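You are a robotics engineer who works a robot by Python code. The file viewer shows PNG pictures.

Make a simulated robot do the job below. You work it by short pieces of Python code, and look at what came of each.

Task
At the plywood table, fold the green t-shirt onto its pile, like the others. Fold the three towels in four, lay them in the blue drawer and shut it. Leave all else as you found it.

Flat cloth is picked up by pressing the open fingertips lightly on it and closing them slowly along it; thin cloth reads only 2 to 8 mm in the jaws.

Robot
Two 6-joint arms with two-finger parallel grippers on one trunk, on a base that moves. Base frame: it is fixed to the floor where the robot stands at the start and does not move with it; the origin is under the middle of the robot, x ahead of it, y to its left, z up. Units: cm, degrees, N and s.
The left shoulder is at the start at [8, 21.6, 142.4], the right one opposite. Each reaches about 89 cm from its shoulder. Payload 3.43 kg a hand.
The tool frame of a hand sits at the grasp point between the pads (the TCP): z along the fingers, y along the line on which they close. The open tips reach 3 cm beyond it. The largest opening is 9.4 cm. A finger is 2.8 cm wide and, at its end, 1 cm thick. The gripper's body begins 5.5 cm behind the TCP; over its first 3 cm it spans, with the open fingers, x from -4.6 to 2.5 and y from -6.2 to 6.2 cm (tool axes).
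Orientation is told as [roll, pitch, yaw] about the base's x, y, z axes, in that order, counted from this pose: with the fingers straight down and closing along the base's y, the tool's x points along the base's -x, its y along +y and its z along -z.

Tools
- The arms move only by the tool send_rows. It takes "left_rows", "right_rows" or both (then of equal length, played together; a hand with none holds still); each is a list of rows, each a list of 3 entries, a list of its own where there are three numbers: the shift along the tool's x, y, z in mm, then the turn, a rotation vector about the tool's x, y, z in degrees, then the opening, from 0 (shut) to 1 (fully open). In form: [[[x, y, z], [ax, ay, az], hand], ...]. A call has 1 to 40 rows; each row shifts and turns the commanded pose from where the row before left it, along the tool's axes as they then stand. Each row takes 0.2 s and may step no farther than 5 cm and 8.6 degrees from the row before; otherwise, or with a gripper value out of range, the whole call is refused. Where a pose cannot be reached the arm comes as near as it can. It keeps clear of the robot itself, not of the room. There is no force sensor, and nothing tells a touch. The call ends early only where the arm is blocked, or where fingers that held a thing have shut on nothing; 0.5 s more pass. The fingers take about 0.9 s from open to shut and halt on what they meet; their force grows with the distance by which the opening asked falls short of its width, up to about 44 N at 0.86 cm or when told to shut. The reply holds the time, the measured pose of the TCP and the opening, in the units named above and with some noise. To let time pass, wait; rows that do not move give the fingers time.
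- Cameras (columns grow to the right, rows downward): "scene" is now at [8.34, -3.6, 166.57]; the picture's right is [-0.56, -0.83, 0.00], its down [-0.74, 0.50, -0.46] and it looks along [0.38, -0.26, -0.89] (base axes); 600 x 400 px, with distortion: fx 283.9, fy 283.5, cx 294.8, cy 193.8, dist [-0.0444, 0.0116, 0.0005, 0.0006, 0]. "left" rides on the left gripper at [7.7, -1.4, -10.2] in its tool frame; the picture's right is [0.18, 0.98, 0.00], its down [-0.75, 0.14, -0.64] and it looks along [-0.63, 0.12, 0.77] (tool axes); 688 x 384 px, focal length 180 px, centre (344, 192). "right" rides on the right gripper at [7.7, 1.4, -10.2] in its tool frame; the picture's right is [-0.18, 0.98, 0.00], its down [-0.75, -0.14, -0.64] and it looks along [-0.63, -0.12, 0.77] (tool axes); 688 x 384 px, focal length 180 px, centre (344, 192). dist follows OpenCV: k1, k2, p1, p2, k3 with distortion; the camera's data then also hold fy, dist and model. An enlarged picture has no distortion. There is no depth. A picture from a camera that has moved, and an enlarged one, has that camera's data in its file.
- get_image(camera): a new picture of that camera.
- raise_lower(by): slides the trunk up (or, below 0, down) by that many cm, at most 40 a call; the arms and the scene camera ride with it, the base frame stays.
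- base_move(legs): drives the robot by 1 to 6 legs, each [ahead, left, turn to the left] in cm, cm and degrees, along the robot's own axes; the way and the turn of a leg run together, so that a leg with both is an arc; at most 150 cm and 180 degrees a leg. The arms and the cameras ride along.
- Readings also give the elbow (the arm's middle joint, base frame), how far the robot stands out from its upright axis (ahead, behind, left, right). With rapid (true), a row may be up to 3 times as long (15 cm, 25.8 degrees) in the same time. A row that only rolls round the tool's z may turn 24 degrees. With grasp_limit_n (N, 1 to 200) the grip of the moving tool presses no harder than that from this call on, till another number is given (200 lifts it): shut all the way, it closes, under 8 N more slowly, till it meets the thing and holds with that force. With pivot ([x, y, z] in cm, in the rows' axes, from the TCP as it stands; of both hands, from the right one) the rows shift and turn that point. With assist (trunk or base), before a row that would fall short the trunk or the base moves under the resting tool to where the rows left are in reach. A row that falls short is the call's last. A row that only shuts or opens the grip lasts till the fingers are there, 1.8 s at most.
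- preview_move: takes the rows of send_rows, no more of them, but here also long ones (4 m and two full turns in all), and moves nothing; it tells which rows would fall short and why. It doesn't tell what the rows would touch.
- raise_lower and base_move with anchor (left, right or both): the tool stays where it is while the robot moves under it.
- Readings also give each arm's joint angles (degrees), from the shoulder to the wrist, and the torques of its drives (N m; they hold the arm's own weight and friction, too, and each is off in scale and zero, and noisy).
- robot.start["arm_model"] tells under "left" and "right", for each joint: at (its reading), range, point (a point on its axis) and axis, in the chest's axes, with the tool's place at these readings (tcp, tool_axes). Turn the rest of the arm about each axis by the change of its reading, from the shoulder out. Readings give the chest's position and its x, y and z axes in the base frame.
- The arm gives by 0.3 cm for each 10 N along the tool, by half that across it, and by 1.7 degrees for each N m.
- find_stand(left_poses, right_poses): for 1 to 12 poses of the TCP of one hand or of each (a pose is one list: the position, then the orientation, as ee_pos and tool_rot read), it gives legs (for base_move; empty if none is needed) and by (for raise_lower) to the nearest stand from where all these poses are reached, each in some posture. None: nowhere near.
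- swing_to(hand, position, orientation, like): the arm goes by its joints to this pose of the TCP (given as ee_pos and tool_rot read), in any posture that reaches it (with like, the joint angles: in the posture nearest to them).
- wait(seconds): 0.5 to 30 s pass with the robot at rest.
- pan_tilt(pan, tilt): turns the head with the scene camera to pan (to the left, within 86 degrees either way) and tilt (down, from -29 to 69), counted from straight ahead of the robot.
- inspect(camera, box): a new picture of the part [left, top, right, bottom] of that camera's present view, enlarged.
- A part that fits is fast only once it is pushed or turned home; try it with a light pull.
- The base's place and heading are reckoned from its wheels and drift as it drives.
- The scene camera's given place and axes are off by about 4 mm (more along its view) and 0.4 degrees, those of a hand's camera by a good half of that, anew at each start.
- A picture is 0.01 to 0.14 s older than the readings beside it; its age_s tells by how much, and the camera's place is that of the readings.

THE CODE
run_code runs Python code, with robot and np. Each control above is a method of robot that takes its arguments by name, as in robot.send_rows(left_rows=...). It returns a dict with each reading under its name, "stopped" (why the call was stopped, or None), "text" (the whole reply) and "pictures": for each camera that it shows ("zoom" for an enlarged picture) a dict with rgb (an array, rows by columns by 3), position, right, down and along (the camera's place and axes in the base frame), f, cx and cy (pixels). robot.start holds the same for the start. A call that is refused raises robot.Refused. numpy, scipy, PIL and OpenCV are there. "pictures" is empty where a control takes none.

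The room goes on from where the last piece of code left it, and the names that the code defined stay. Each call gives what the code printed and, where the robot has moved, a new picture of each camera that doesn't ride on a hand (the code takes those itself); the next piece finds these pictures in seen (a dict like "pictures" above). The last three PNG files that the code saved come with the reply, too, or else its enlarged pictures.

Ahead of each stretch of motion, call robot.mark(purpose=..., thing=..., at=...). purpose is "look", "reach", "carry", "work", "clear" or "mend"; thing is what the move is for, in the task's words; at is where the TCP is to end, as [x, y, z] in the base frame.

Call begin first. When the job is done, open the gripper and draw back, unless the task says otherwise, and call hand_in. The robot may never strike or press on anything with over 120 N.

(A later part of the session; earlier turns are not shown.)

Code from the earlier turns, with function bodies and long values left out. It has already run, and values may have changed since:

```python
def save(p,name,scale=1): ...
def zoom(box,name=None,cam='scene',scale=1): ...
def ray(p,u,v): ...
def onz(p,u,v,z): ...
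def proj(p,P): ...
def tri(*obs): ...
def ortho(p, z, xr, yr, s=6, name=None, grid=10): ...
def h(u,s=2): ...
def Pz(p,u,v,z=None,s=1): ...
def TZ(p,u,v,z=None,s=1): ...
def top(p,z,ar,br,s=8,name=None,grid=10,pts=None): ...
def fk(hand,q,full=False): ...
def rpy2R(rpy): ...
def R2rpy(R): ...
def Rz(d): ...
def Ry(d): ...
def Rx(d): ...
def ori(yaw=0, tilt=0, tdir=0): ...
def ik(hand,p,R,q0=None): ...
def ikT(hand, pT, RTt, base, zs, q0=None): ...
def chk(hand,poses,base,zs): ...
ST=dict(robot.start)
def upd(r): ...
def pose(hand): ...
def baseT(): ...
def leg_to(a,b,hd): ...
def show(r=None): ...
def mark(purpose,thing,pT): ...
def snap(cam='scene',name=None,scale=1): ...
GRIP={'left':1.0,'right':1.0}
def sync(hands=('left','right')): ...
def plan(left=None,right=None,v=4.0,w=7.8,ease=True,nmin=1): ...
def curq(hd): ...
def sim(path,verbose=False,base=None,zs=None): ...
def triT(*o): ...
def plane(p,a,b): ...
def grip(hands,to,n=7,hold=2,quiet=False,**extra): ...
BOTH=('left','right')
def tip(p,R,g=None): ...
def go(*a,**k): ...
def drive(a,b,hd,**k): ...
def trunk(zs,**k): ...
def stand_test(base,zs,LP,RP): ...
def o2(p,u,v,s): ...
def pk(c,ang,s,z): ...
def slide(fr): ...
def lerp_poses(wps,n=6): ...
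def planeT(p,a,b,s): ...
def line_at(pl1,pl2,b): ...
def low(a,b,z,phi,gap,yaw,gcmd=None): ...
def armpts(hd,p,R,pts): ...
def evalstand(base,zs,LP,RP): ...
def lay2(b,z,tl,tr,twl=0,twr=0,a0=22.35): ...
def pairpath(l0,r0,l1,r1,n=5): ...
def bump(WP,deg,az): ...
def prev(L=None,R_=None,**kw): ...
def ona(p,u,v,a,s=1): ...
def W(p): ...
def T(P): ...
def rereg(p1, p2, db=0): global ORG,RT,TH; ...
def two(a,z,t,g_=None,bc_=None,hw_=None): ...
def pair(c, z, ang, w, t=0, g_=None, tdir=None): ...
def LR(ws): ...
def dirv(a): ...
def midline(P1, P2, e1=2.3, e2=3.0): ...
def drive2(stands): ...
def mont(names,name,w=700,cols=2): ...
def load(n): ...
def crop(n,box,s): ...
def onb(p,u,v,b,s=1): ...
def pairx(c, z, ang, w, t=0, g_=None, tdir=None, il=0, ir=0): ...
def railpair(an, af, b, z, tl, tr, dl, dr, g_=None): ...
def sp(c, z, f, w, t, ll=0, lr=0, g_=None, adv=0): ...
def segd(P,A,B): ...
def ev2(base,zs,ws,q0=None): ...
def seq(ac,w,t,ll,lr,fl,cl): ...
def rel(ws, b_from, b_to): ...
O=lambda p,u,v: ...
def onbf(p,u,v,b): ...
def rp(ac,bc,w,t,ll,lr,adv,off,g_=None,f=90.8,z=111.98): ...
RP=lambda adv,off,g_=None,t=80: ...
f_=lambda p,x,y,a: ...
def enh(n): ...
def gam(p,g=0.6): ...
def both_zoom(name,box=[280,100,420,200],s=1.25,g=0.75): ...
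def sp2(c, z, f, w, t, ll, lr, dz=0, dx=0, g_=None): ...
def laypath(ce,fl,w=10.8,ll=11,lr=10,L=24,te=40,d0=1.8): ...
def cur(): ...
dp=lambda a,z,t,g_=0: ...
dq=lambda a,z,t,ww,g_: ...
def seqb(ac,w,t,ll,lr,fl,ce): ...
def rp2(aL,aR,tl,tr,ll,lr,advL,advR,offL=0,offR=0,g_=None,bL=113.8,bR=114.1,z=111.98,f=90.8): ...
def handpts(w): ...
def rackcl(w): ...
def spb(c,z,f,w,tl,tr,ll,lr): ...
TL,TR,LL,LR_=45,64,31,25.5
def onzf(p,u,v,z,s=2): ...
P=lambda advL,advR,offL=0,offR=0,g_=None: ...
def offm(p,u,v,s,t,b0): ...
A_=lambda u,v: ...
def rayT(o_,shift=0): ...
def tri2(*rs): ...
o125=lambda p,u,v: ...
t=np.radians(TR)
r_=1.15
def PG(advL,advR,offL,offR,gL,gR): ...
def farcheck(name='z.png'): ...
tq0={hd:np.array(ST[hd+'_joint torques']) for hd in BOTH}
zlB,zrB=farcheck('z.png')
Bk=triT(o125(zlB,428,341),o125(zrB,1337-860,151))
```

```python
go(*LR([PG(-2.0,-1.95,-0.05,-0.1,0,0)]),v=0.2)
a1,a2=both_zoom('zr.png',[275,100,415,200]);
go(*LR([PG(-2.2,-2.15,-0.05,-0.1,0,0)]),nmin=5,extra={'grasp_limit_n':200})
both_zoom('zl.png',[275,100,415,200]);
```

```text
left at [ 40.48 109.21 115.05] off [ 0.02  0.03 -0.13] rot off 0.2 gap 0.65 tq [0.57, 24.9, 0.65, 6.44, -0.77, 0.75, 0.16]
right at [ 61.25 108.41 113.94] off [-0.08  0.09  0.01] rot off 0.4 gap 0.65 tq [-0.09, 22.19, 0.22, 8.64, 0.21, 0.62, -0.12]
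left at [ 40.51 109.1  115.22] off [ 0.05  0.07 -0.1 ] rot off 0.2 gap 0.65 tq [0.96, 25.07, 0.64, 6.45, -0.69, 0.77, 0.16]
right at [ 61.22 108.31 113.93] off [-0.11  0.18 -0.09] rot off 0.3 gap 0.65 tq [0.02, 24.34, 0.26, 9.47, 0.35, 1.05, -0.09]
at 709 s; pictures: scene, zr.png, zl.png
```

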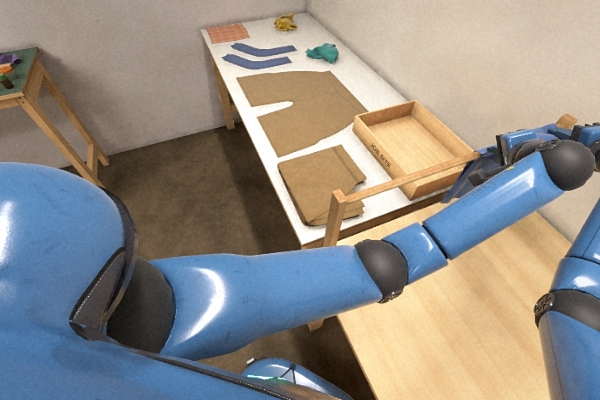

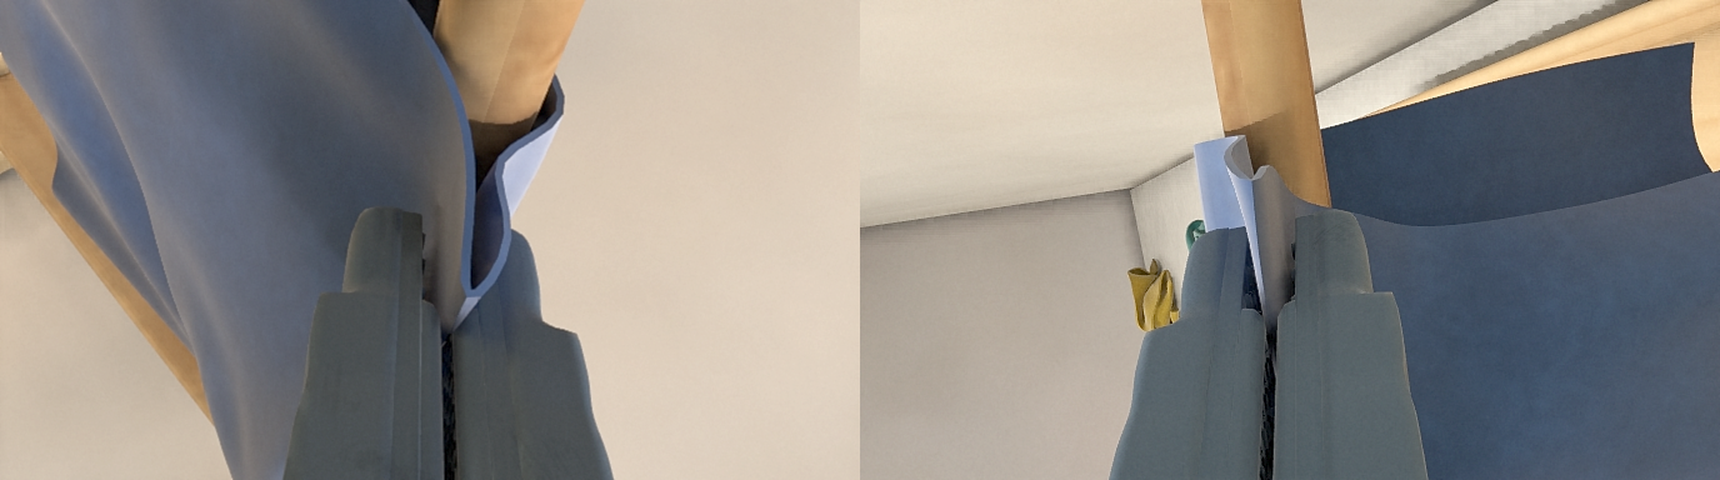

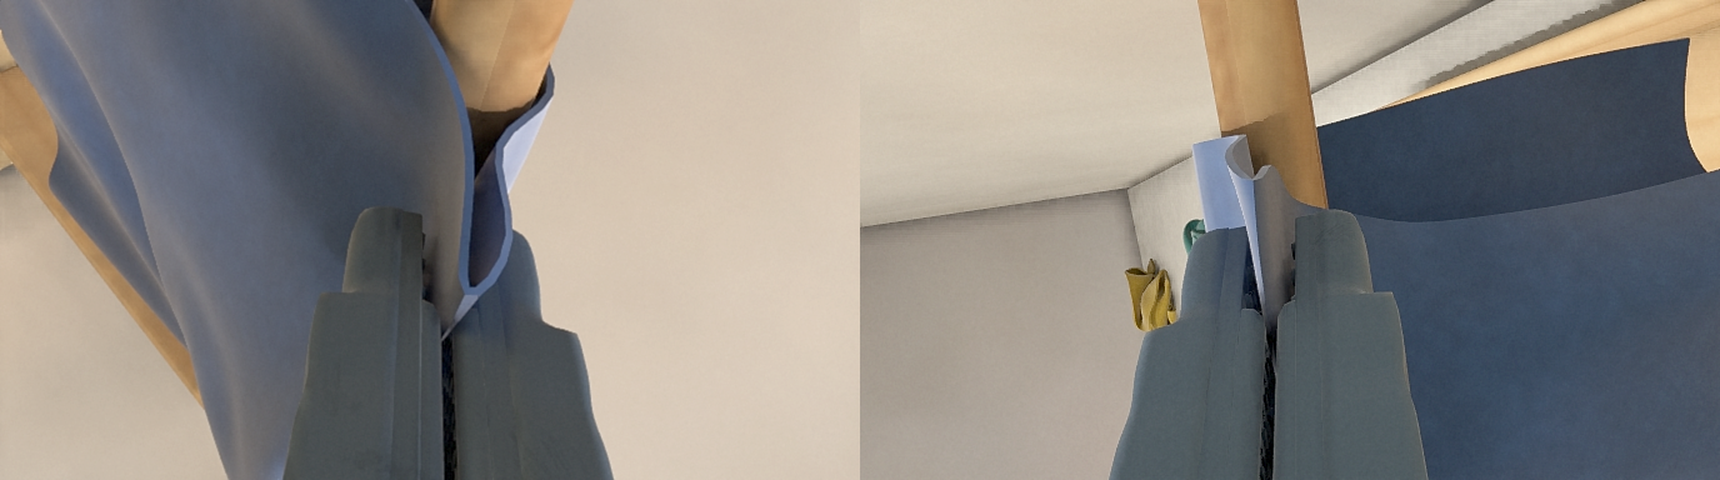

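```python
wb=10.8
ws=[spb((52.2,108),118,90,10.5,47,62,LL,LR_),spb((50,102),123,86,10.7,52,60,LL,LR_),spb((45.5,96),123,78,wb,54,56,LL,LR_),spb((42.5,93.5),118,72,wb,50,50,LL,LR_)]
print(ev2(baseT(),132,ws))
rows,_=plan(*LR(ws)); print(robot.preview_move(**{k+'_rows':v for k,v in rows.items()})['text'][:400])
BL2=(-24.5,61,12); b0=baseT()
for s in (0.25,0.5,0.75,1): print(s,ev2(tuple(b0+(np.array(BL2)-b0)*s),132,[ws[-1]]))
```

```text
(np.float64(0.0), np.float64(7.3), np.float64(9.8), np.float64(17.0), array([[ -44.,   59.,   67.,  -42.,  -88.,  -23.,   16.,   56.,   64.,
          37.,  -66., -138.],
       [ -50.,   58.,   76.,  -46.,  -93.,  -30.,   20.,   54.,   82.,
          33.,  -80., -129.],
       [ -54.,   50.,   92.,  -46.,  -96.,  -39.,   23.,   46.,  103.,
          26.,  -93., -122.],
       [ -54.,   42.,  102.,  -39.,  -97.,  -41.,   22.,   38.,  113.,
          18.,  -98., -121.]]))
every row is in reach
0.25 (np.float64(0.0), np.float64(8.8), np.float64(15.9), np.float64(16.0), array([[ -44.,   39.,  109.,  -37.,  -99.,  -44.,    9.,   42.,  104.,
          13.,  -92., -119.]]))
0.5 (np.float64(0.0), np.float64(9.9), np.float64(15.9), np.float64(14.0), array([[ -33.,   36.,  116.,  -34., -101.,  -48.,   -3.,   46.,   93.,
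           9.,  -86., -117.]]))
0.75 (np.float64(0.0), np.float64(10.4), np.float64(15.9), np.float64(12.0), array([[ -22.,   33.,  122.,  -31., -103.,  -52.,  -14.,   53.,   80.,
           6.,  -78., -115.]]))
1 (np.float64(0.0), np.float64(10.8), np.float64(15.9), np.float64(11.0), array([[  -9.,   31.,  127.,  -26., -104.,  -55.,  -24.,   61.,   62.,
           4.,  -69., -114.]]))
at 709 s; pictures: scene
```

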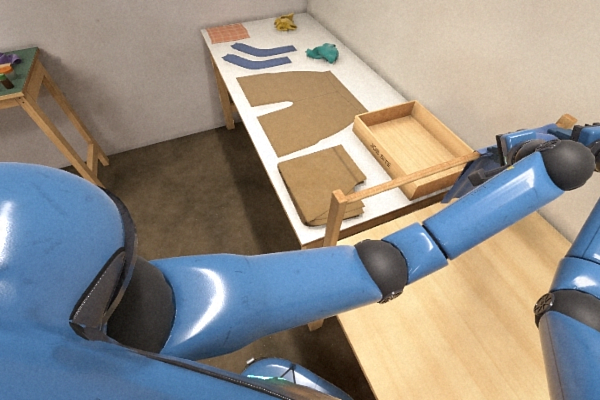

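```python
mark('carry','blue towel',(42.5,93.5,120))
go(*LR(ws),v=[1.2,1.5,1.3,1.6])
both_zoom('zr.png',[0,0,460,257]);
drive(*BL2,anchor='both'); show()
both_zoom('zl.png',[0,0,460,257]);
p=snap('scene'); uv=proj(p,W(np.array([[42.5,93.5,108.]])))[0]; zs_=zoom([int(uv[0]-70),int(uv[1]-55),int(uv[0]+70),int(uv[1]+55)]); save(gam(zs_,.75),'z.png',2)
```

```text
left at [ 30.23  95.59 119.54] off [ 0.08  0.15 -0.11] rot off 0.1 gap 0.65 tq [1.08, 20.65, 0.58, 4.99, -0.52, 0.7, 0.08]
right at [ 50.78  88.69 119.68] off [-0.12  0.1  -0.06] rot off 0.2 gap 0.65 tq [0.22, 18.59, 0.25, 6.4, 0.05, 1.55, -0.1]
base [-24.7  61.   11.3]
left [ 30.24  95.34 119.55] rpy [ 54.  -19.3 -43. ] gap 0.65 q [-8.6, 31.0, 0.0, 127.2, -25.9, -104.3, -55.3] tq [0.77, 16.63, 0.63, 3.94, -0.29, 0.9, 0.09]
right [ 50.7   88.41 119.68] rpy [-52.9  16.3 141.2] gap 0.65 q [-24.2, 60.1, 0.0, 63.4, 3.0, -69.0, -113.2] tq [0.52, 25.02, 0.29, 10.02, -0.09, 1.35, -0.04]
t 719.5 base [-24.7  61.   11.3] zs 132.0 out [83.0, 37.0, 36.0, 31.0] head [27.9, 52.1]
at 720 s; pictures: scene, zr.png, zl.png, z.png
```

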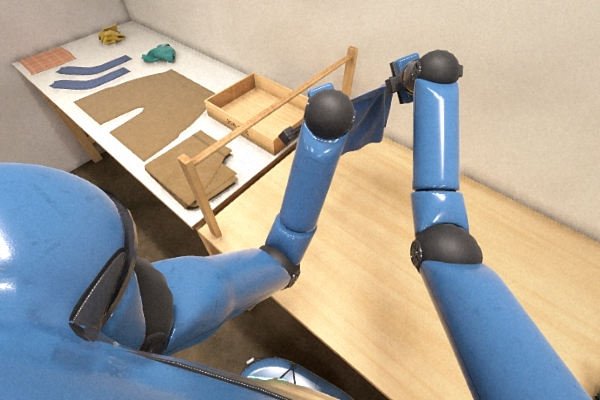

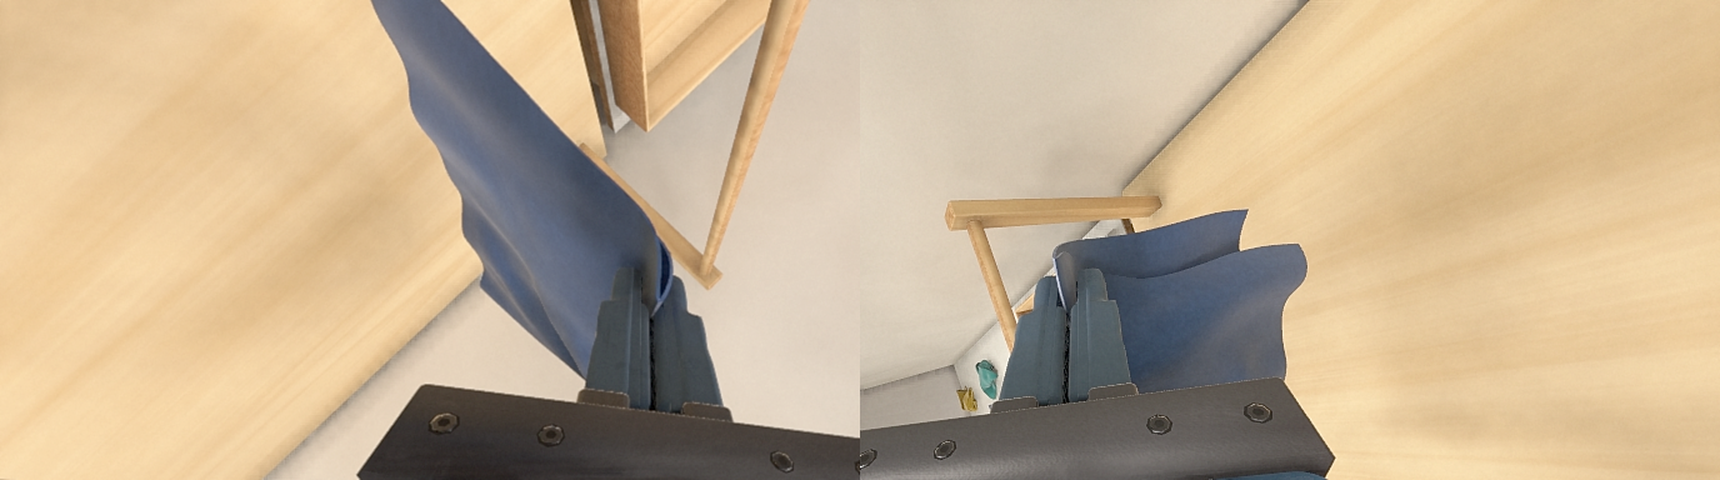

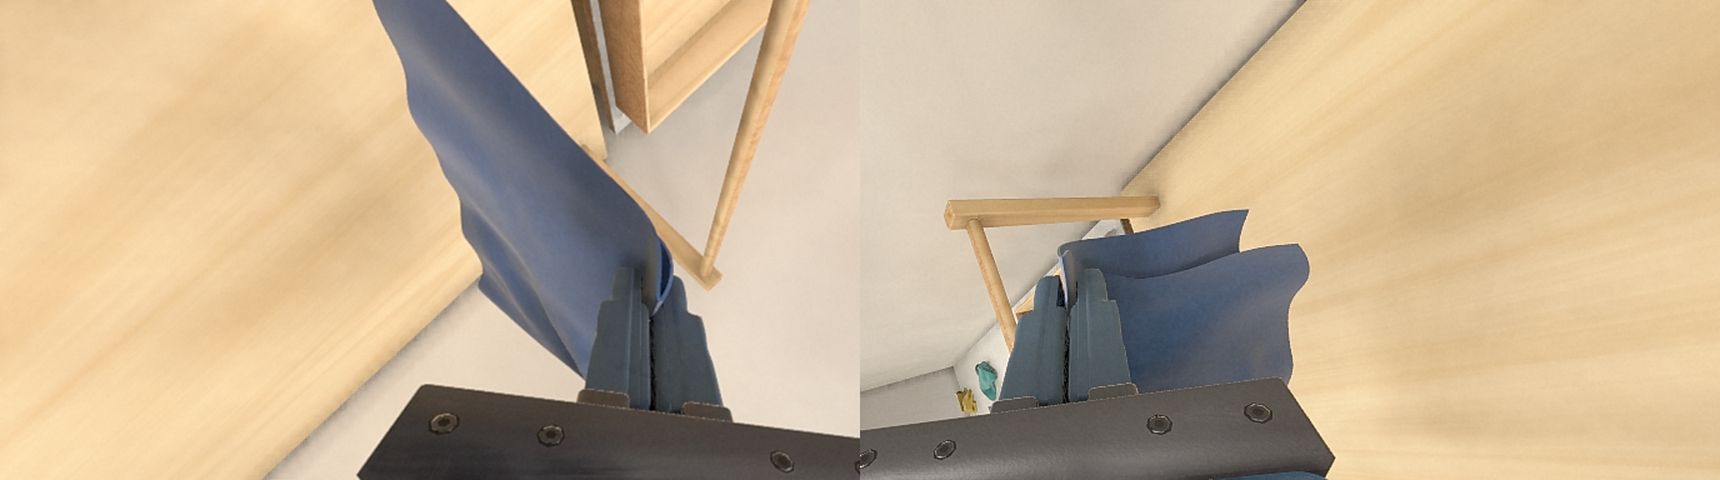

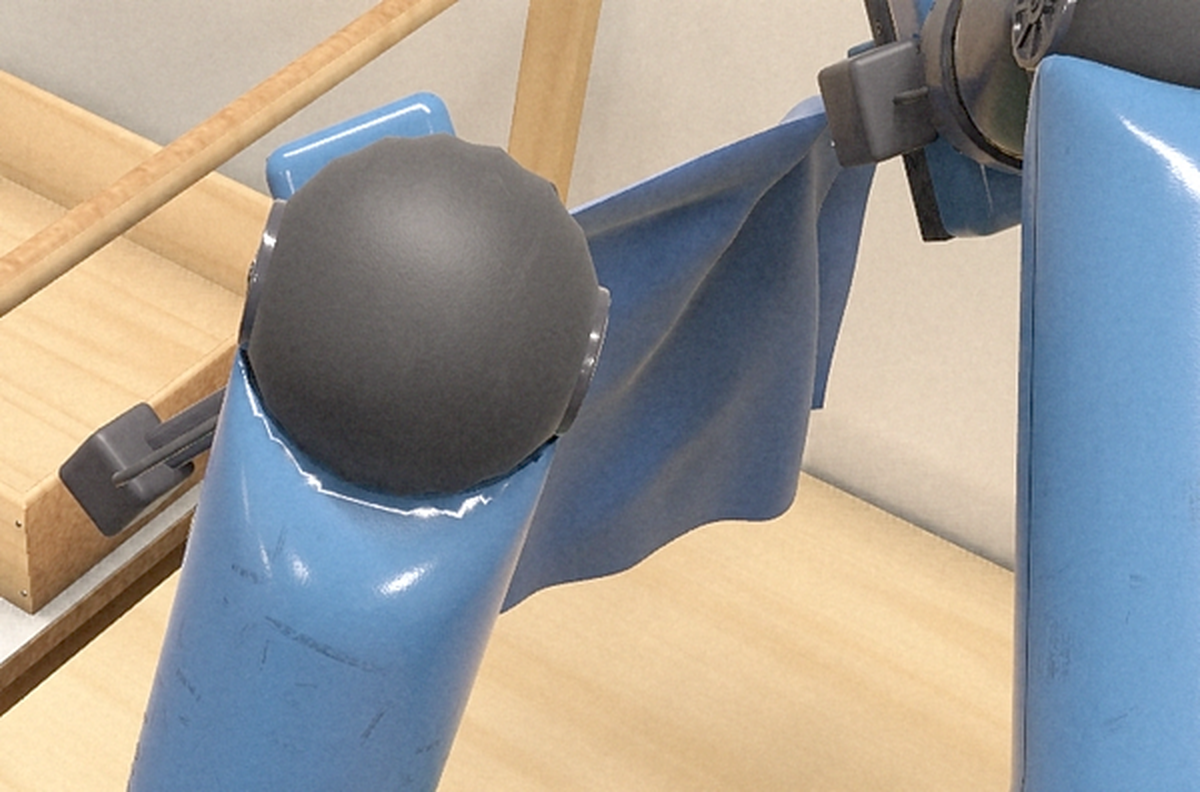

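```python
hr=zoom([330,70,530,200],cam='right'); hl=zoom([170,0,400,200],cam='left'); save(np.hstack([gam(hl,.65),gam(hr,.65)]),'zl.png',1.25)
hz=zoom([0,0,460,257],cam='right'); hr0=zoom([228,0,688,257],cam='right')
Bk=triT(o125(hr0,1248-860,210),O(zs_,823,408)); Fr=triT(o125(hr0,1298-860,244),O(zs_,795,500)); print(Bk,Fr)
uu=np.array([np.sin(np.radians(72)),-np.cos(np.radians(72))]); tR=pose('right')[0]+3*pose('right')[1][:,2]
print('along spine',(Bk[0]-tR)[:2]@uu,(Fr[0]-tR)[:2]@uu,'drop',tR[2]-Bk[0][2],tR[2]-Fr[0][2])
```

```text
(array([ 56.5 ,  89.67, 101.17]), [0.19, 0.19]) (array([53.04, 88.49, 98.86]), [0.16, 0.16])
along spine 3.804647049470393 0.8786315564516012 drop 16.773113343601125 19.083113343601127
at 720 s; pictures: zl.png
```

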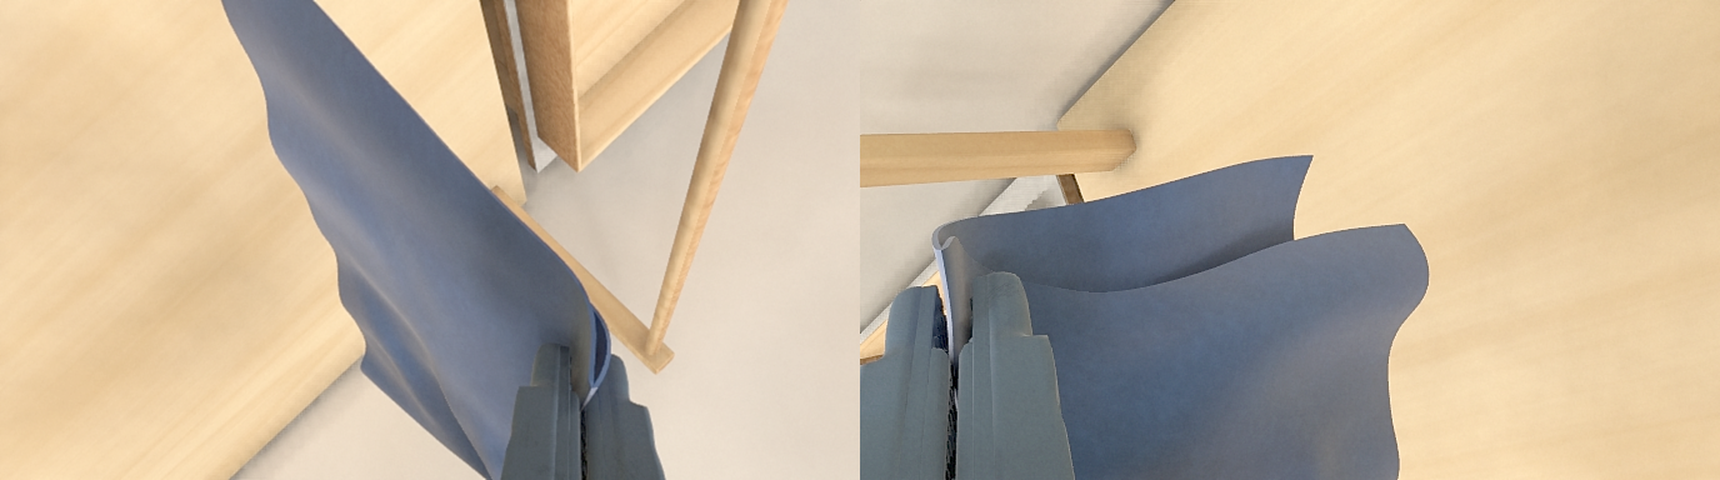

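```python
FL=68; CE=np.array([28.5,75.]); ws=laypath(CE,FL,wb,LL,LR_,L=23.5,te=37,d0=0)
ws[-1]=sp2(CE,83.6,FL,wb,37,LL,LR_)
print(ev2(baseT(),132,ws),[handpts(x)[:,2].min().round(1) for x in ws[-1]])
mark('work','blue towel',(28.5,75,85))
go(*LR(ws),v=[3.0,2.0,2.0,1.8,1.5])
both_zoom('zl.png',[0,0,460,257]);
p=snap('scene'); uv=proj(p,W(np.array([[31,82,82.]])))[0]; zs_=zoom([int(uv[0]-95),int(uv[1]-75),int(uv[0]+95),int(uv[1]+75)]); save(gam(zs_,.8),'z.png',2)
```

```text
(np.float64(0.0), np.float64(9.7), np.float64(9.2), np.float64(18.0), array([[   3.,    6.,  129.,  -14.,  -79.,  -55.,  -31.,   47.,   62.,
          -6.,  -54., -103.],
       [  -2.,   -2.,  126.,  -17.,  -72.,  -48.,  -30.,   40.,   66.,
          -6.,  -53., -104.],
       [ -11.,   -9.,  122.,  -24.,  -66.,  -35.,  -27.,   30.,   73.,
          -4.,  -52., -108.],
       [ -26.,  -14.,  118.,  -33.,  -66.,  -17.,  -23.,   18.,   83.,
          -1.,  -53., -114.],
       [ -37.,  -14.,  118.,  -35.,  -72.,   -5.,  -19.,   12.,   91.,
          -0.,  -59., -119.]])) [np.float64(84.7), np.float64(85.1)]
left at [16.56 78.21 85.64] off [ 0.09  0.02 -0.01] rot off 0.3 gap 0.65 tq [0.67, 5.54, 0.6, 6.81, -0.73, 0.43, 0.14]
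right at [36.69 69.85 85.82] off [-0.01 -0.08  0.06] rot off 0.1 gap 0.65 tq [0.2, 14.4, 0.23, 10.09, -0.22, 1.18, -0.04]
at 725 s; pictures: scene, zl.png, z.png
```

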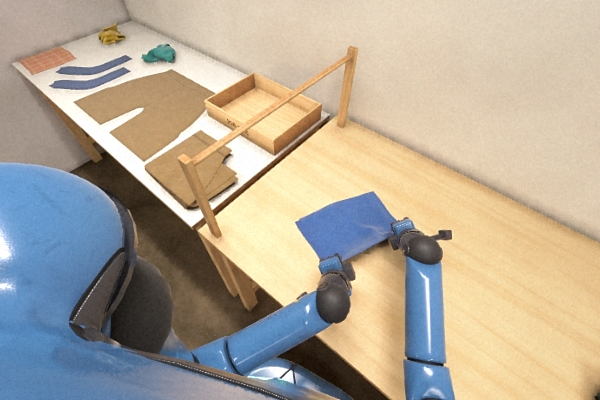

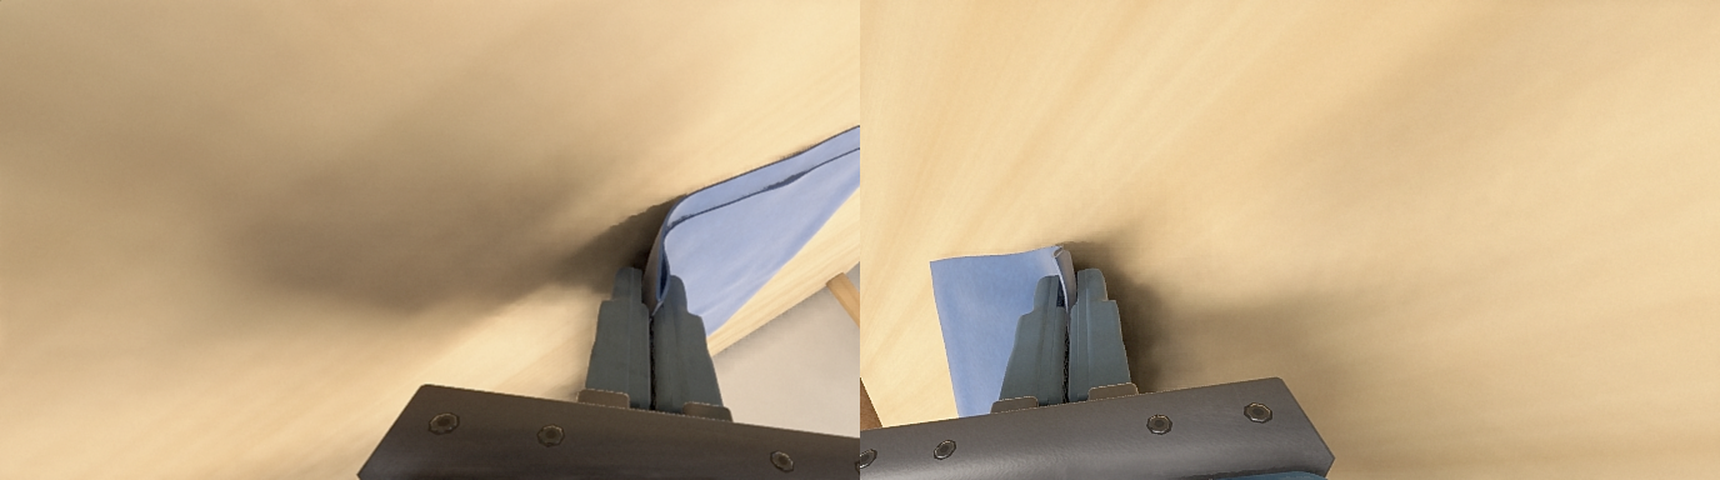

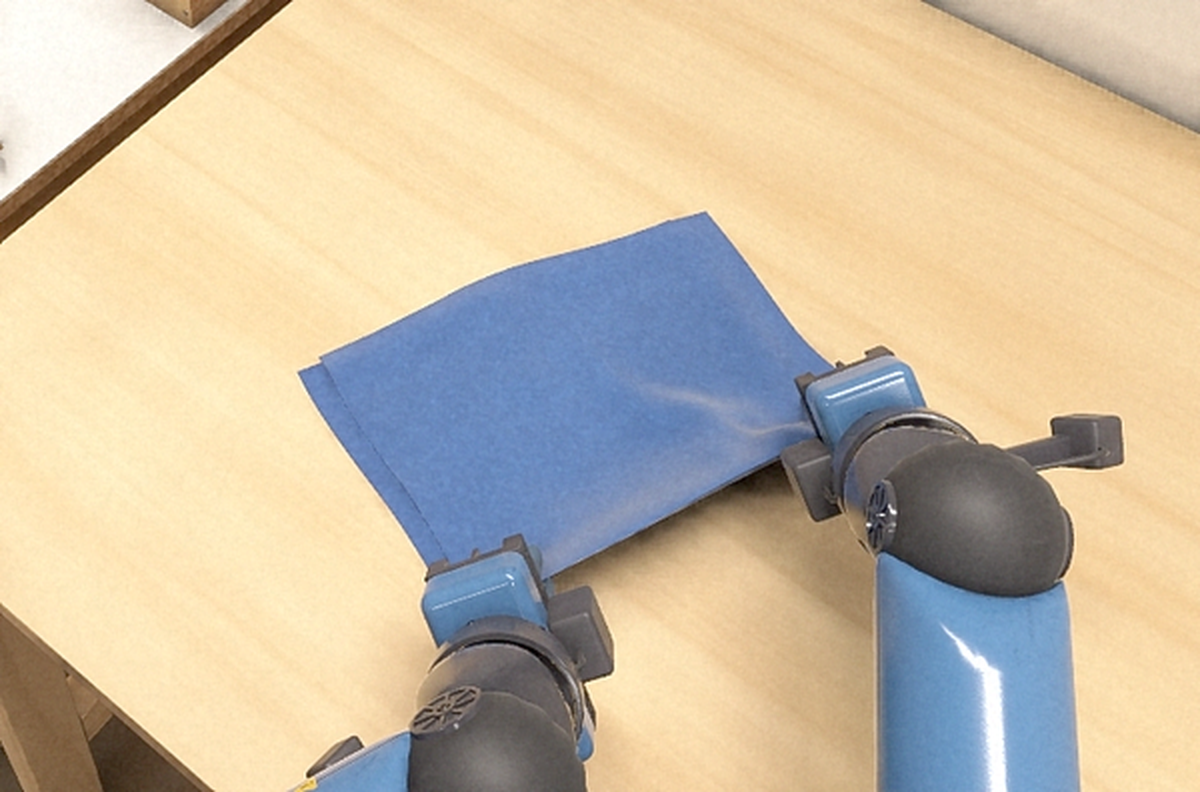

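```python
d=np.array([np.cos(np.radians(FL)),np.sin(np.radians(FL))])
mark('clear','blue towel',(27,71,93))
w0=sp2(CE,84.2,FL,wb,37,LL,LR_,0,0,2.2)
go([w0[0]],[w0[1]],nmin=5)
ws=[sp2(CE-2.3*d,85.8,FL,wb,35,LL-2,LR_-2,0,0,2.6),sp2(CE-3.4*d,89,FL-2,wb,27,24,20,0,0,3.5),sp2(CE-2.5*d+[1,0],92.5,FL-14,wb,16,16,12,0,0,5.2)]
print(ev2(baseT(),132,ws))
go(*LR(ws),v=[1.2,2,3])
zs_=zoom([int(uv[0]-95),int(uv[1]-75),int(uv[0]+95),int(uv[1]+75)]); save(gam(zs_,.8),'z.png',2)
pl=snap('left'); prr=snap('right')
A=top(pl,82.3,(8,54),(60,106),s=14,grid=5); B=top(prr,82.3,(8,54),(60,106),s=14,grid=5); C=top(zs_,82.3,(8,54),(60,106),s=14,grid=5)
save(np.hstack([A,B,C]),'m.png')
```

```text
left at [16.51 78.22 86.22] off [ 0.04  0.03 -0.03] rot off 0.2 gap 2.25 tq [1.07, 6.2, 0.69, 6.97, -0.68, 0.42, 0.07]
right at [36.72 69.89 86.39] off [ 0.02 -0.04  0.03] rot off 0.1 gap 2.2 tq [0.2, 14.15, 0.32, 10.26, -0.03, 1.17, -0.06]
(np.float64(0.0), np.float64(9.1), np.float64(25.5), np.float64(5.0), array([[ -41.,  -12.,  121.,  -35.,  -81.,   -5.,  -16.,   11.,   97.,
           2.,  -67., -123.],
       [ -37.,   -7.,  127.,  -25.,  -94.,  -12.,  -16.,   15.,  101.,
          -0.,  -83., -123.],
       [ -22.,    4.,  127.,   -7., -110.,  -32.,  -17.,   26.,   96.,
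          -4., -102., -116.]]))
left at [18.72 78.92 95.35] off [0.03 0.05 0.08] rot off 0.3 gap 5.25 tq [0.96, 10.65, 0.58, 5.62, -0.15, 0.3, 0.08]
right at [36.33 66.04 95.36] off [ 0.01 -0.01  0.04] rot off 0.2 gap 5.2 tq [0.05, 17.17, 0.3, 8.52, -0.17, 0.55, -0.01]
at 729 s; pictures: scene, z.png, m.png
```

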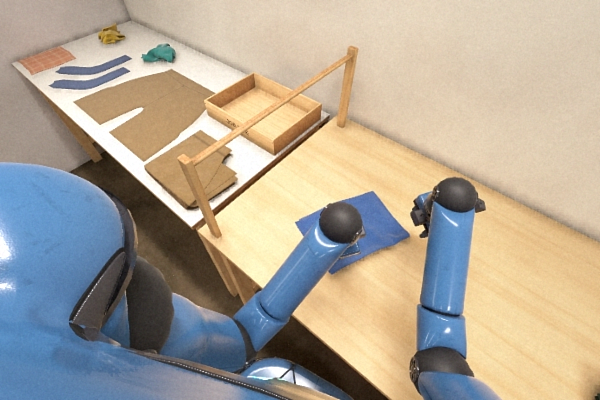

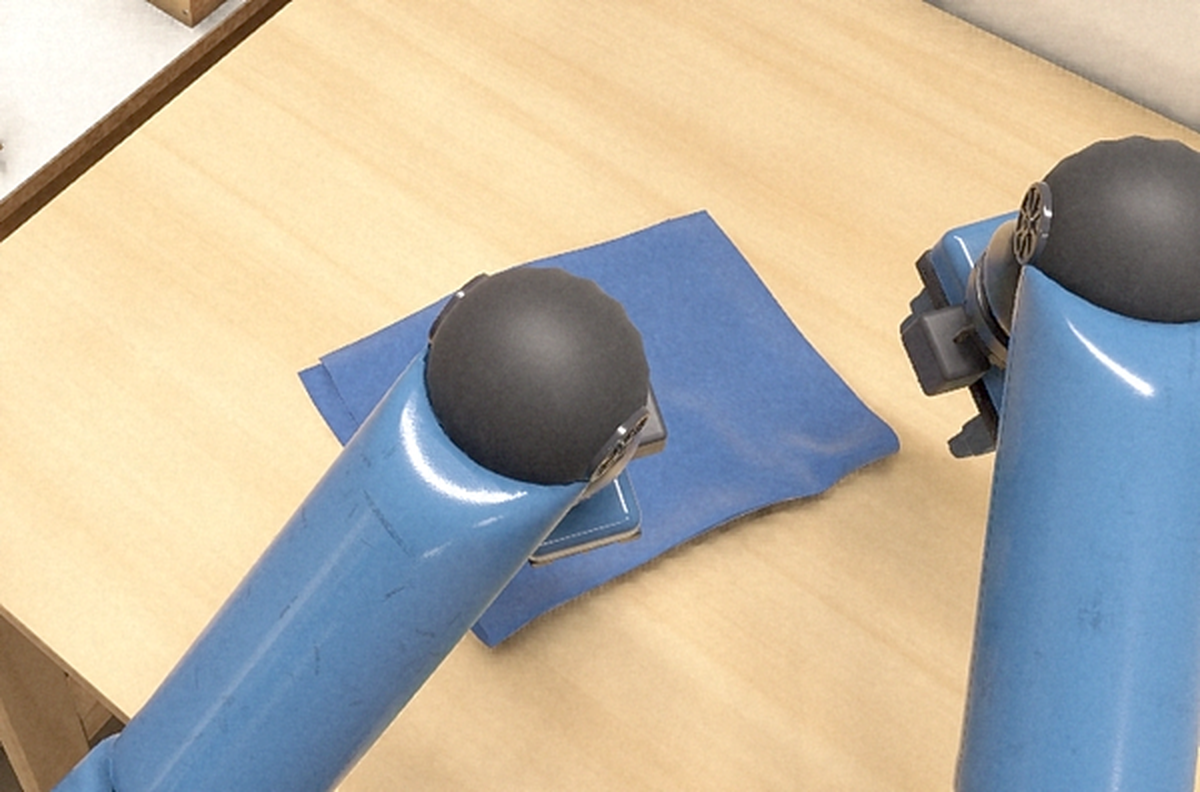

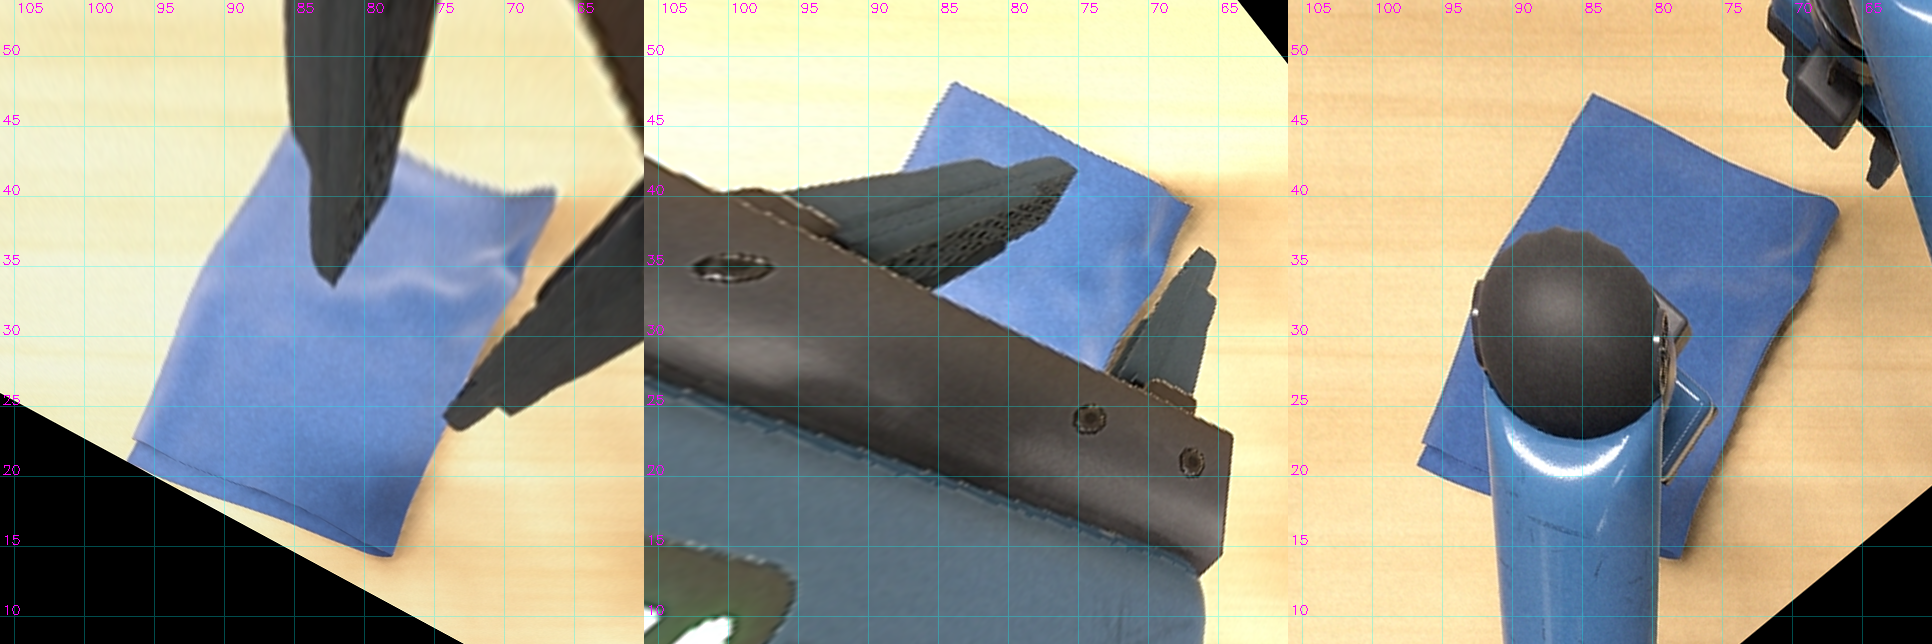

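```python
c,ang,w=midline((26.9,73.2),(34.7,90.8),2.2,2.15); print(c,ang,w)
hv=pairx(c,87.5,ang,w,0,5.2,None,2,2.5)
L,R=pairpath(*[(x[0],x[1]) for x in cur()],hv[0],hv[1],4)
print(ev2(baseT(),132,list(zip(L,R))))
mark('reach','blue towel',(33.8,88.8,85))
go(L,R,v=4.0)
pl=snap('left','l.png',2); prr=snap('right','r.png',2)
tp=[tuple((pose(hd)[0]+3*pose(hd)[1][:,2])[:2]) for hd in BOTH]; print(tp)
A=top(pl,82.3,(8,54),(60,106),s=18,grid=5,pts=tp); B=top(prr,82.3,(8,54),(60,106),s=18,grid=5,pts=tp)
save(np.hstack([A,B]),'m.png')
```

```text
[30.81012936 82.02285599] 66.09794958898914 7.4504870006665165
(np.float64(0.0), np.float64(5.6), np.float64(16.8), np.float64(2.0), array([[ -10.,   11.,  117.,    4., -111.,  -57.,  -20.,   26.,   94.,
          -8., -108.,  -95.],
       [  -5.,   20.,  102.,    8., -113.,  -79.,  -23.,   27.,   91.,
          -8., -112.,  -73.],
       [  -4.,   29.,   86.,    7., -112., -100.,  -26.,   28.,   87.,
          -4., -113.,  -50.],
       [  -5.,   36.,   72.,    2., -109., -119.,  -28.,   29.,   83.,
           1., -110.,  -26.]]))
left at [33.99 88.93 90.51] off [ 0.12 -0.    0.01] rot off 0.3 gap 5.25 tq [0.88, 19.86, 0.59, 6.66, 0.08, -0.06, 0.18]
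right at [27.79 75.09 90.55] off [0.05 0.   0.05] rot off 0.3 gap 5.2 tq [0.79, 17.55, 0.27, 9.3, 0.06, 0.0, -0.1]
[(np.float64(33.93870100448756), np.float64(88.82689787317703)), (np.float64(27.83567073350645), np.float64(75.19779606133648))]
at 731 s; pictures: scene, l.png, r.png, m.png
```

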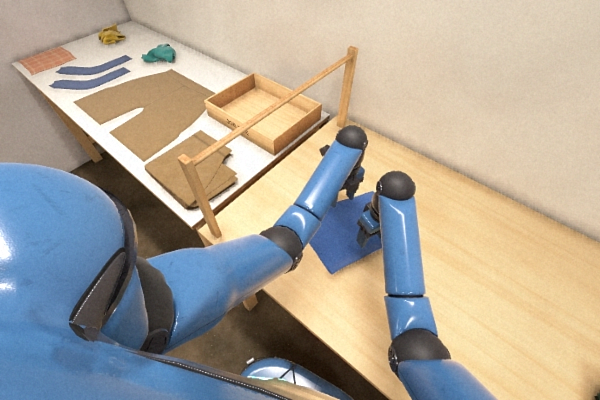

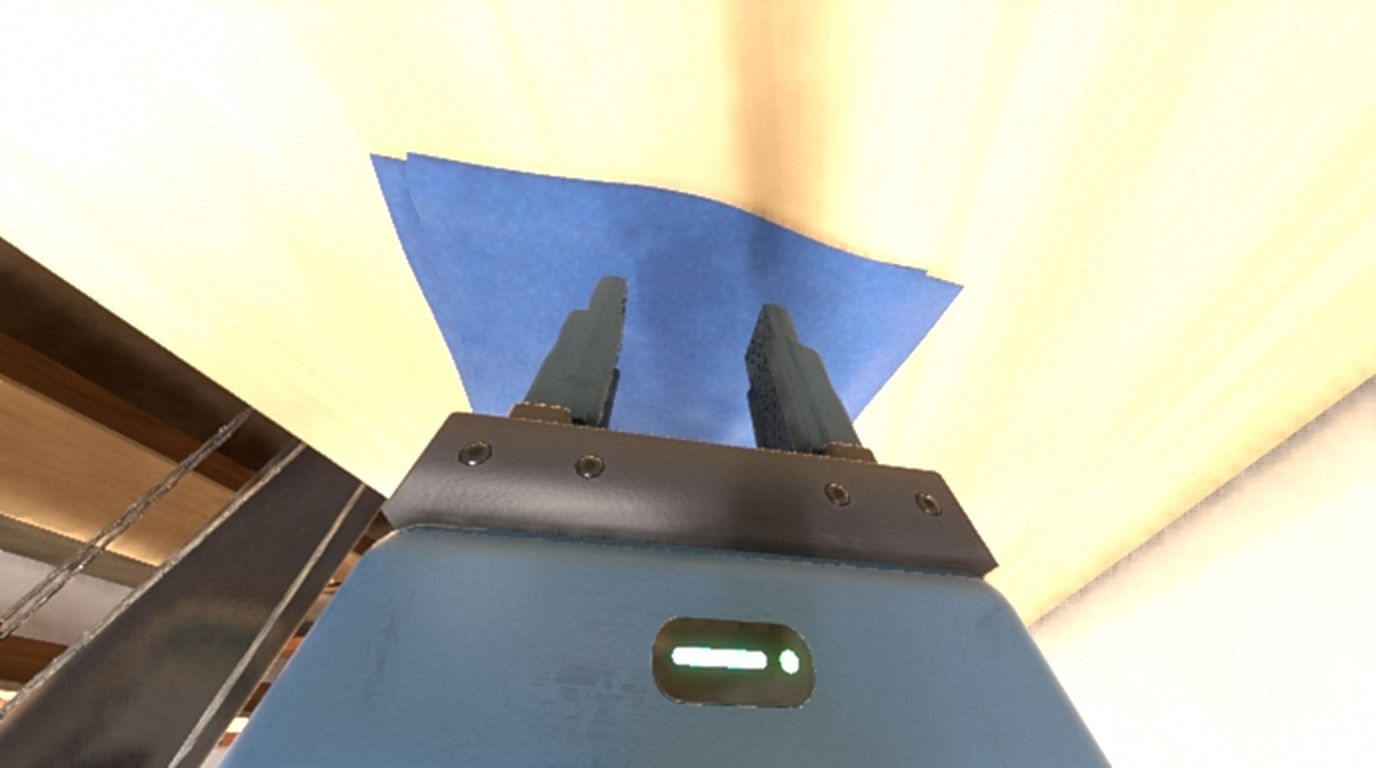

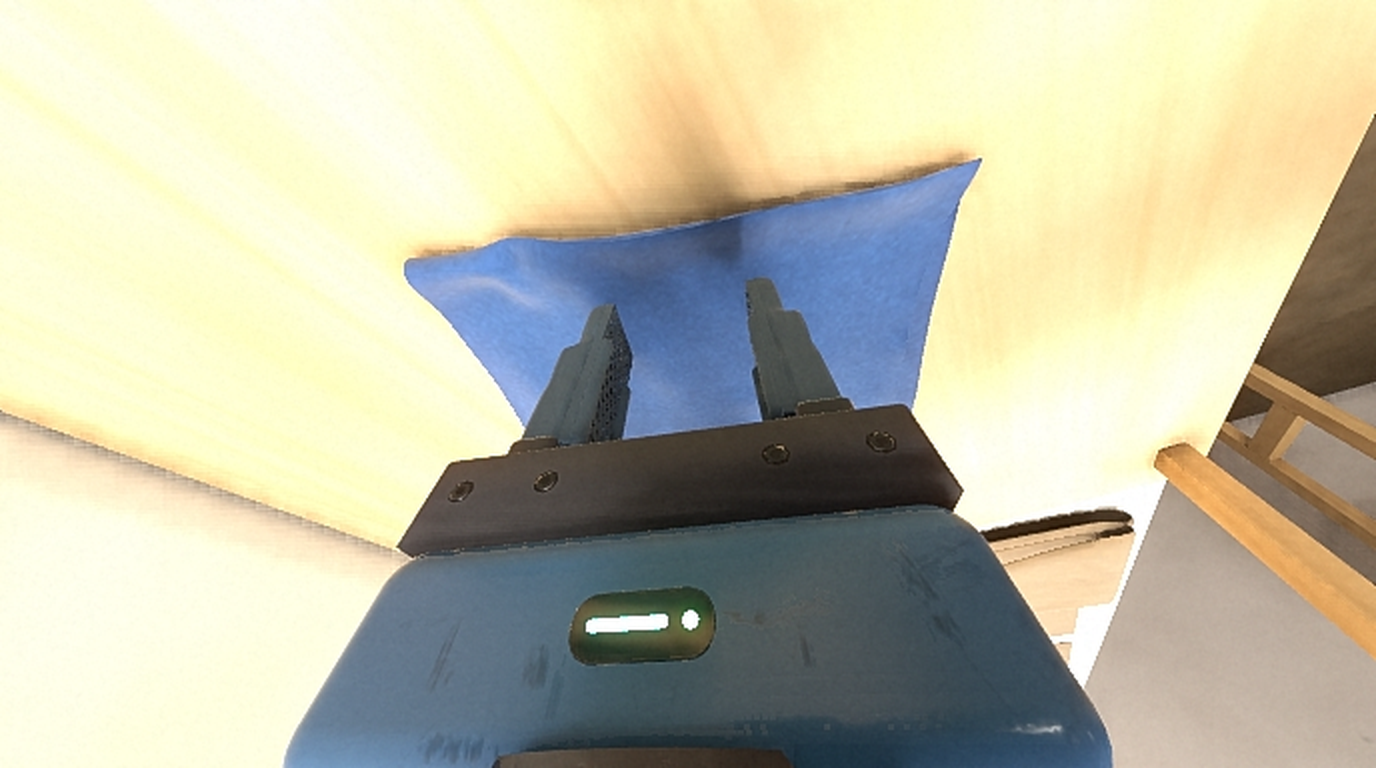

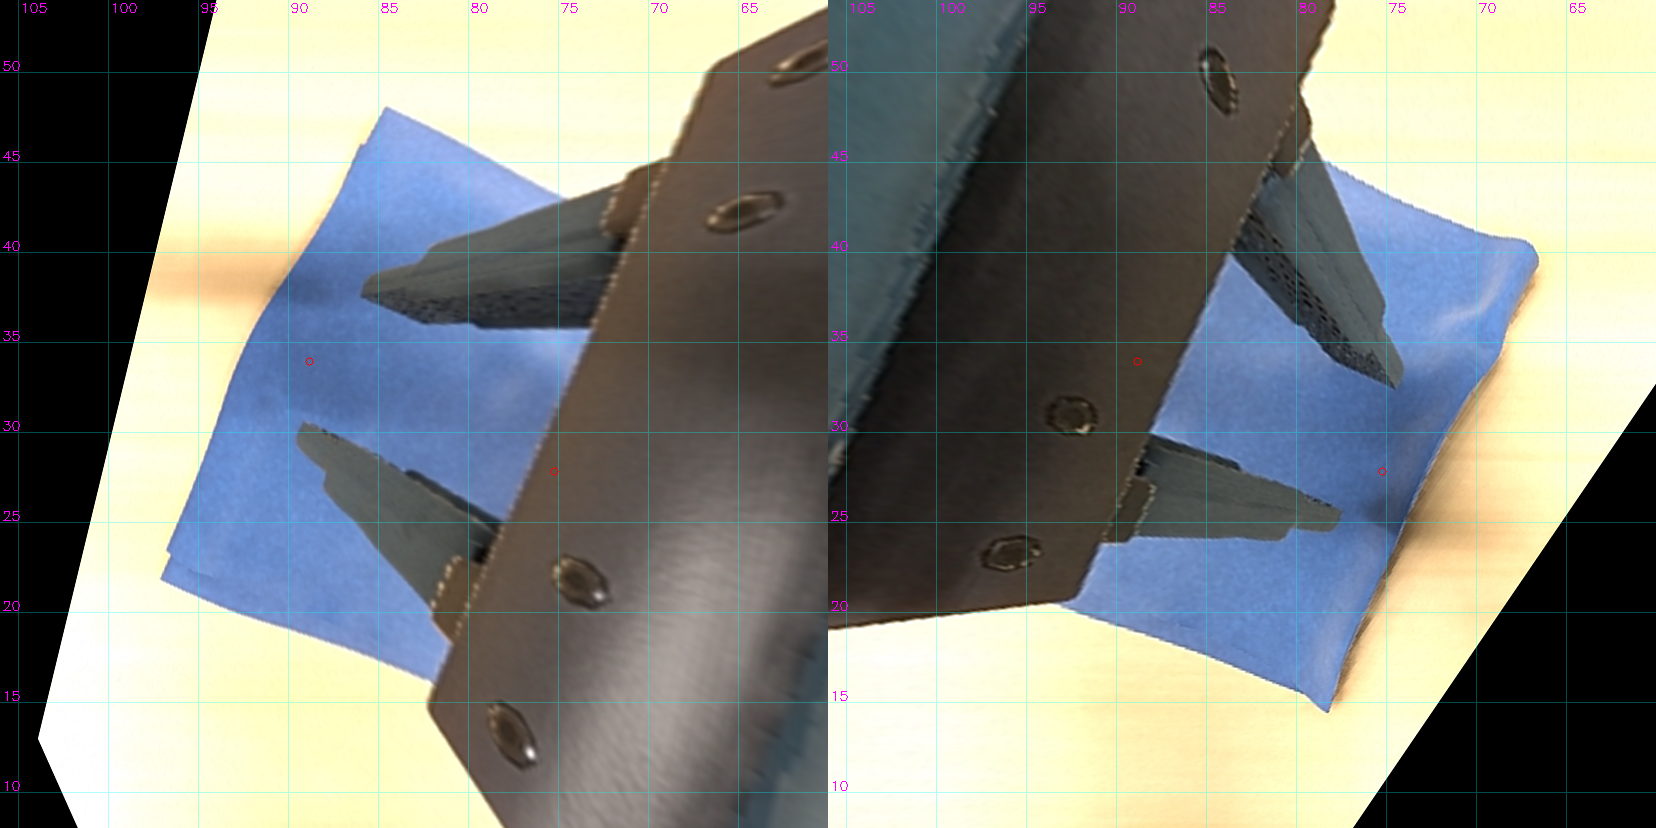

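```python
u=np.array([0.905,-0.425]); v=np.array([0.425,0.905])
PL=np.array([33.87,88.85])+0.3*v; PR=np.array([27.8,75.2])+0.25*u+0.1*v
c=(PL+PR)/2; ang=np.degrees(np.arctan2(*(PL-PR)[::-1])); w=np.linalg.norm(PL-PR)/2; print(c,ang,w)
ws=[pairx(c,83.5,ang,w,0,5.2,None,2,2.5),pairx(c,81.96,ang,w,0,5.2,None,2,2.5)]
go(*LR(ws),v=[2,0.6]); 
both_zoom('zl.png',[230,90,450,215])
mark('work','blue towel',(*PL,85))
grip(BOTH,0,n=10,hold=2)
both_zoom('zr.png',[230,90,450,215]);
```

```text
[31.033125 82.152875] 66.95564233651858 7.572928992883131
left at [34.06 89.26 85.26] off [0.02 0.05 0.3 ] rot off 0.1 gap 5.25 tq [0.42, 17.0, 0.7, 4.7, -0.08, 0.39, 0.17]
right at [28.03 75.02 85.29] off [ 0.02 -0.04  0.33] rot off 0.3 gap 5.2 tq [0.18, 14.37, 0.22, 6.55, 0.04, -0.24, -0.05]
{'left': (0.97, array([0.07, 0.02, 0.31])), 'right': (0.82, array([0.  , 0.05, 0.31]))} t 737.6
at 738 s; pictures: scene, zl.png, zr.png
```

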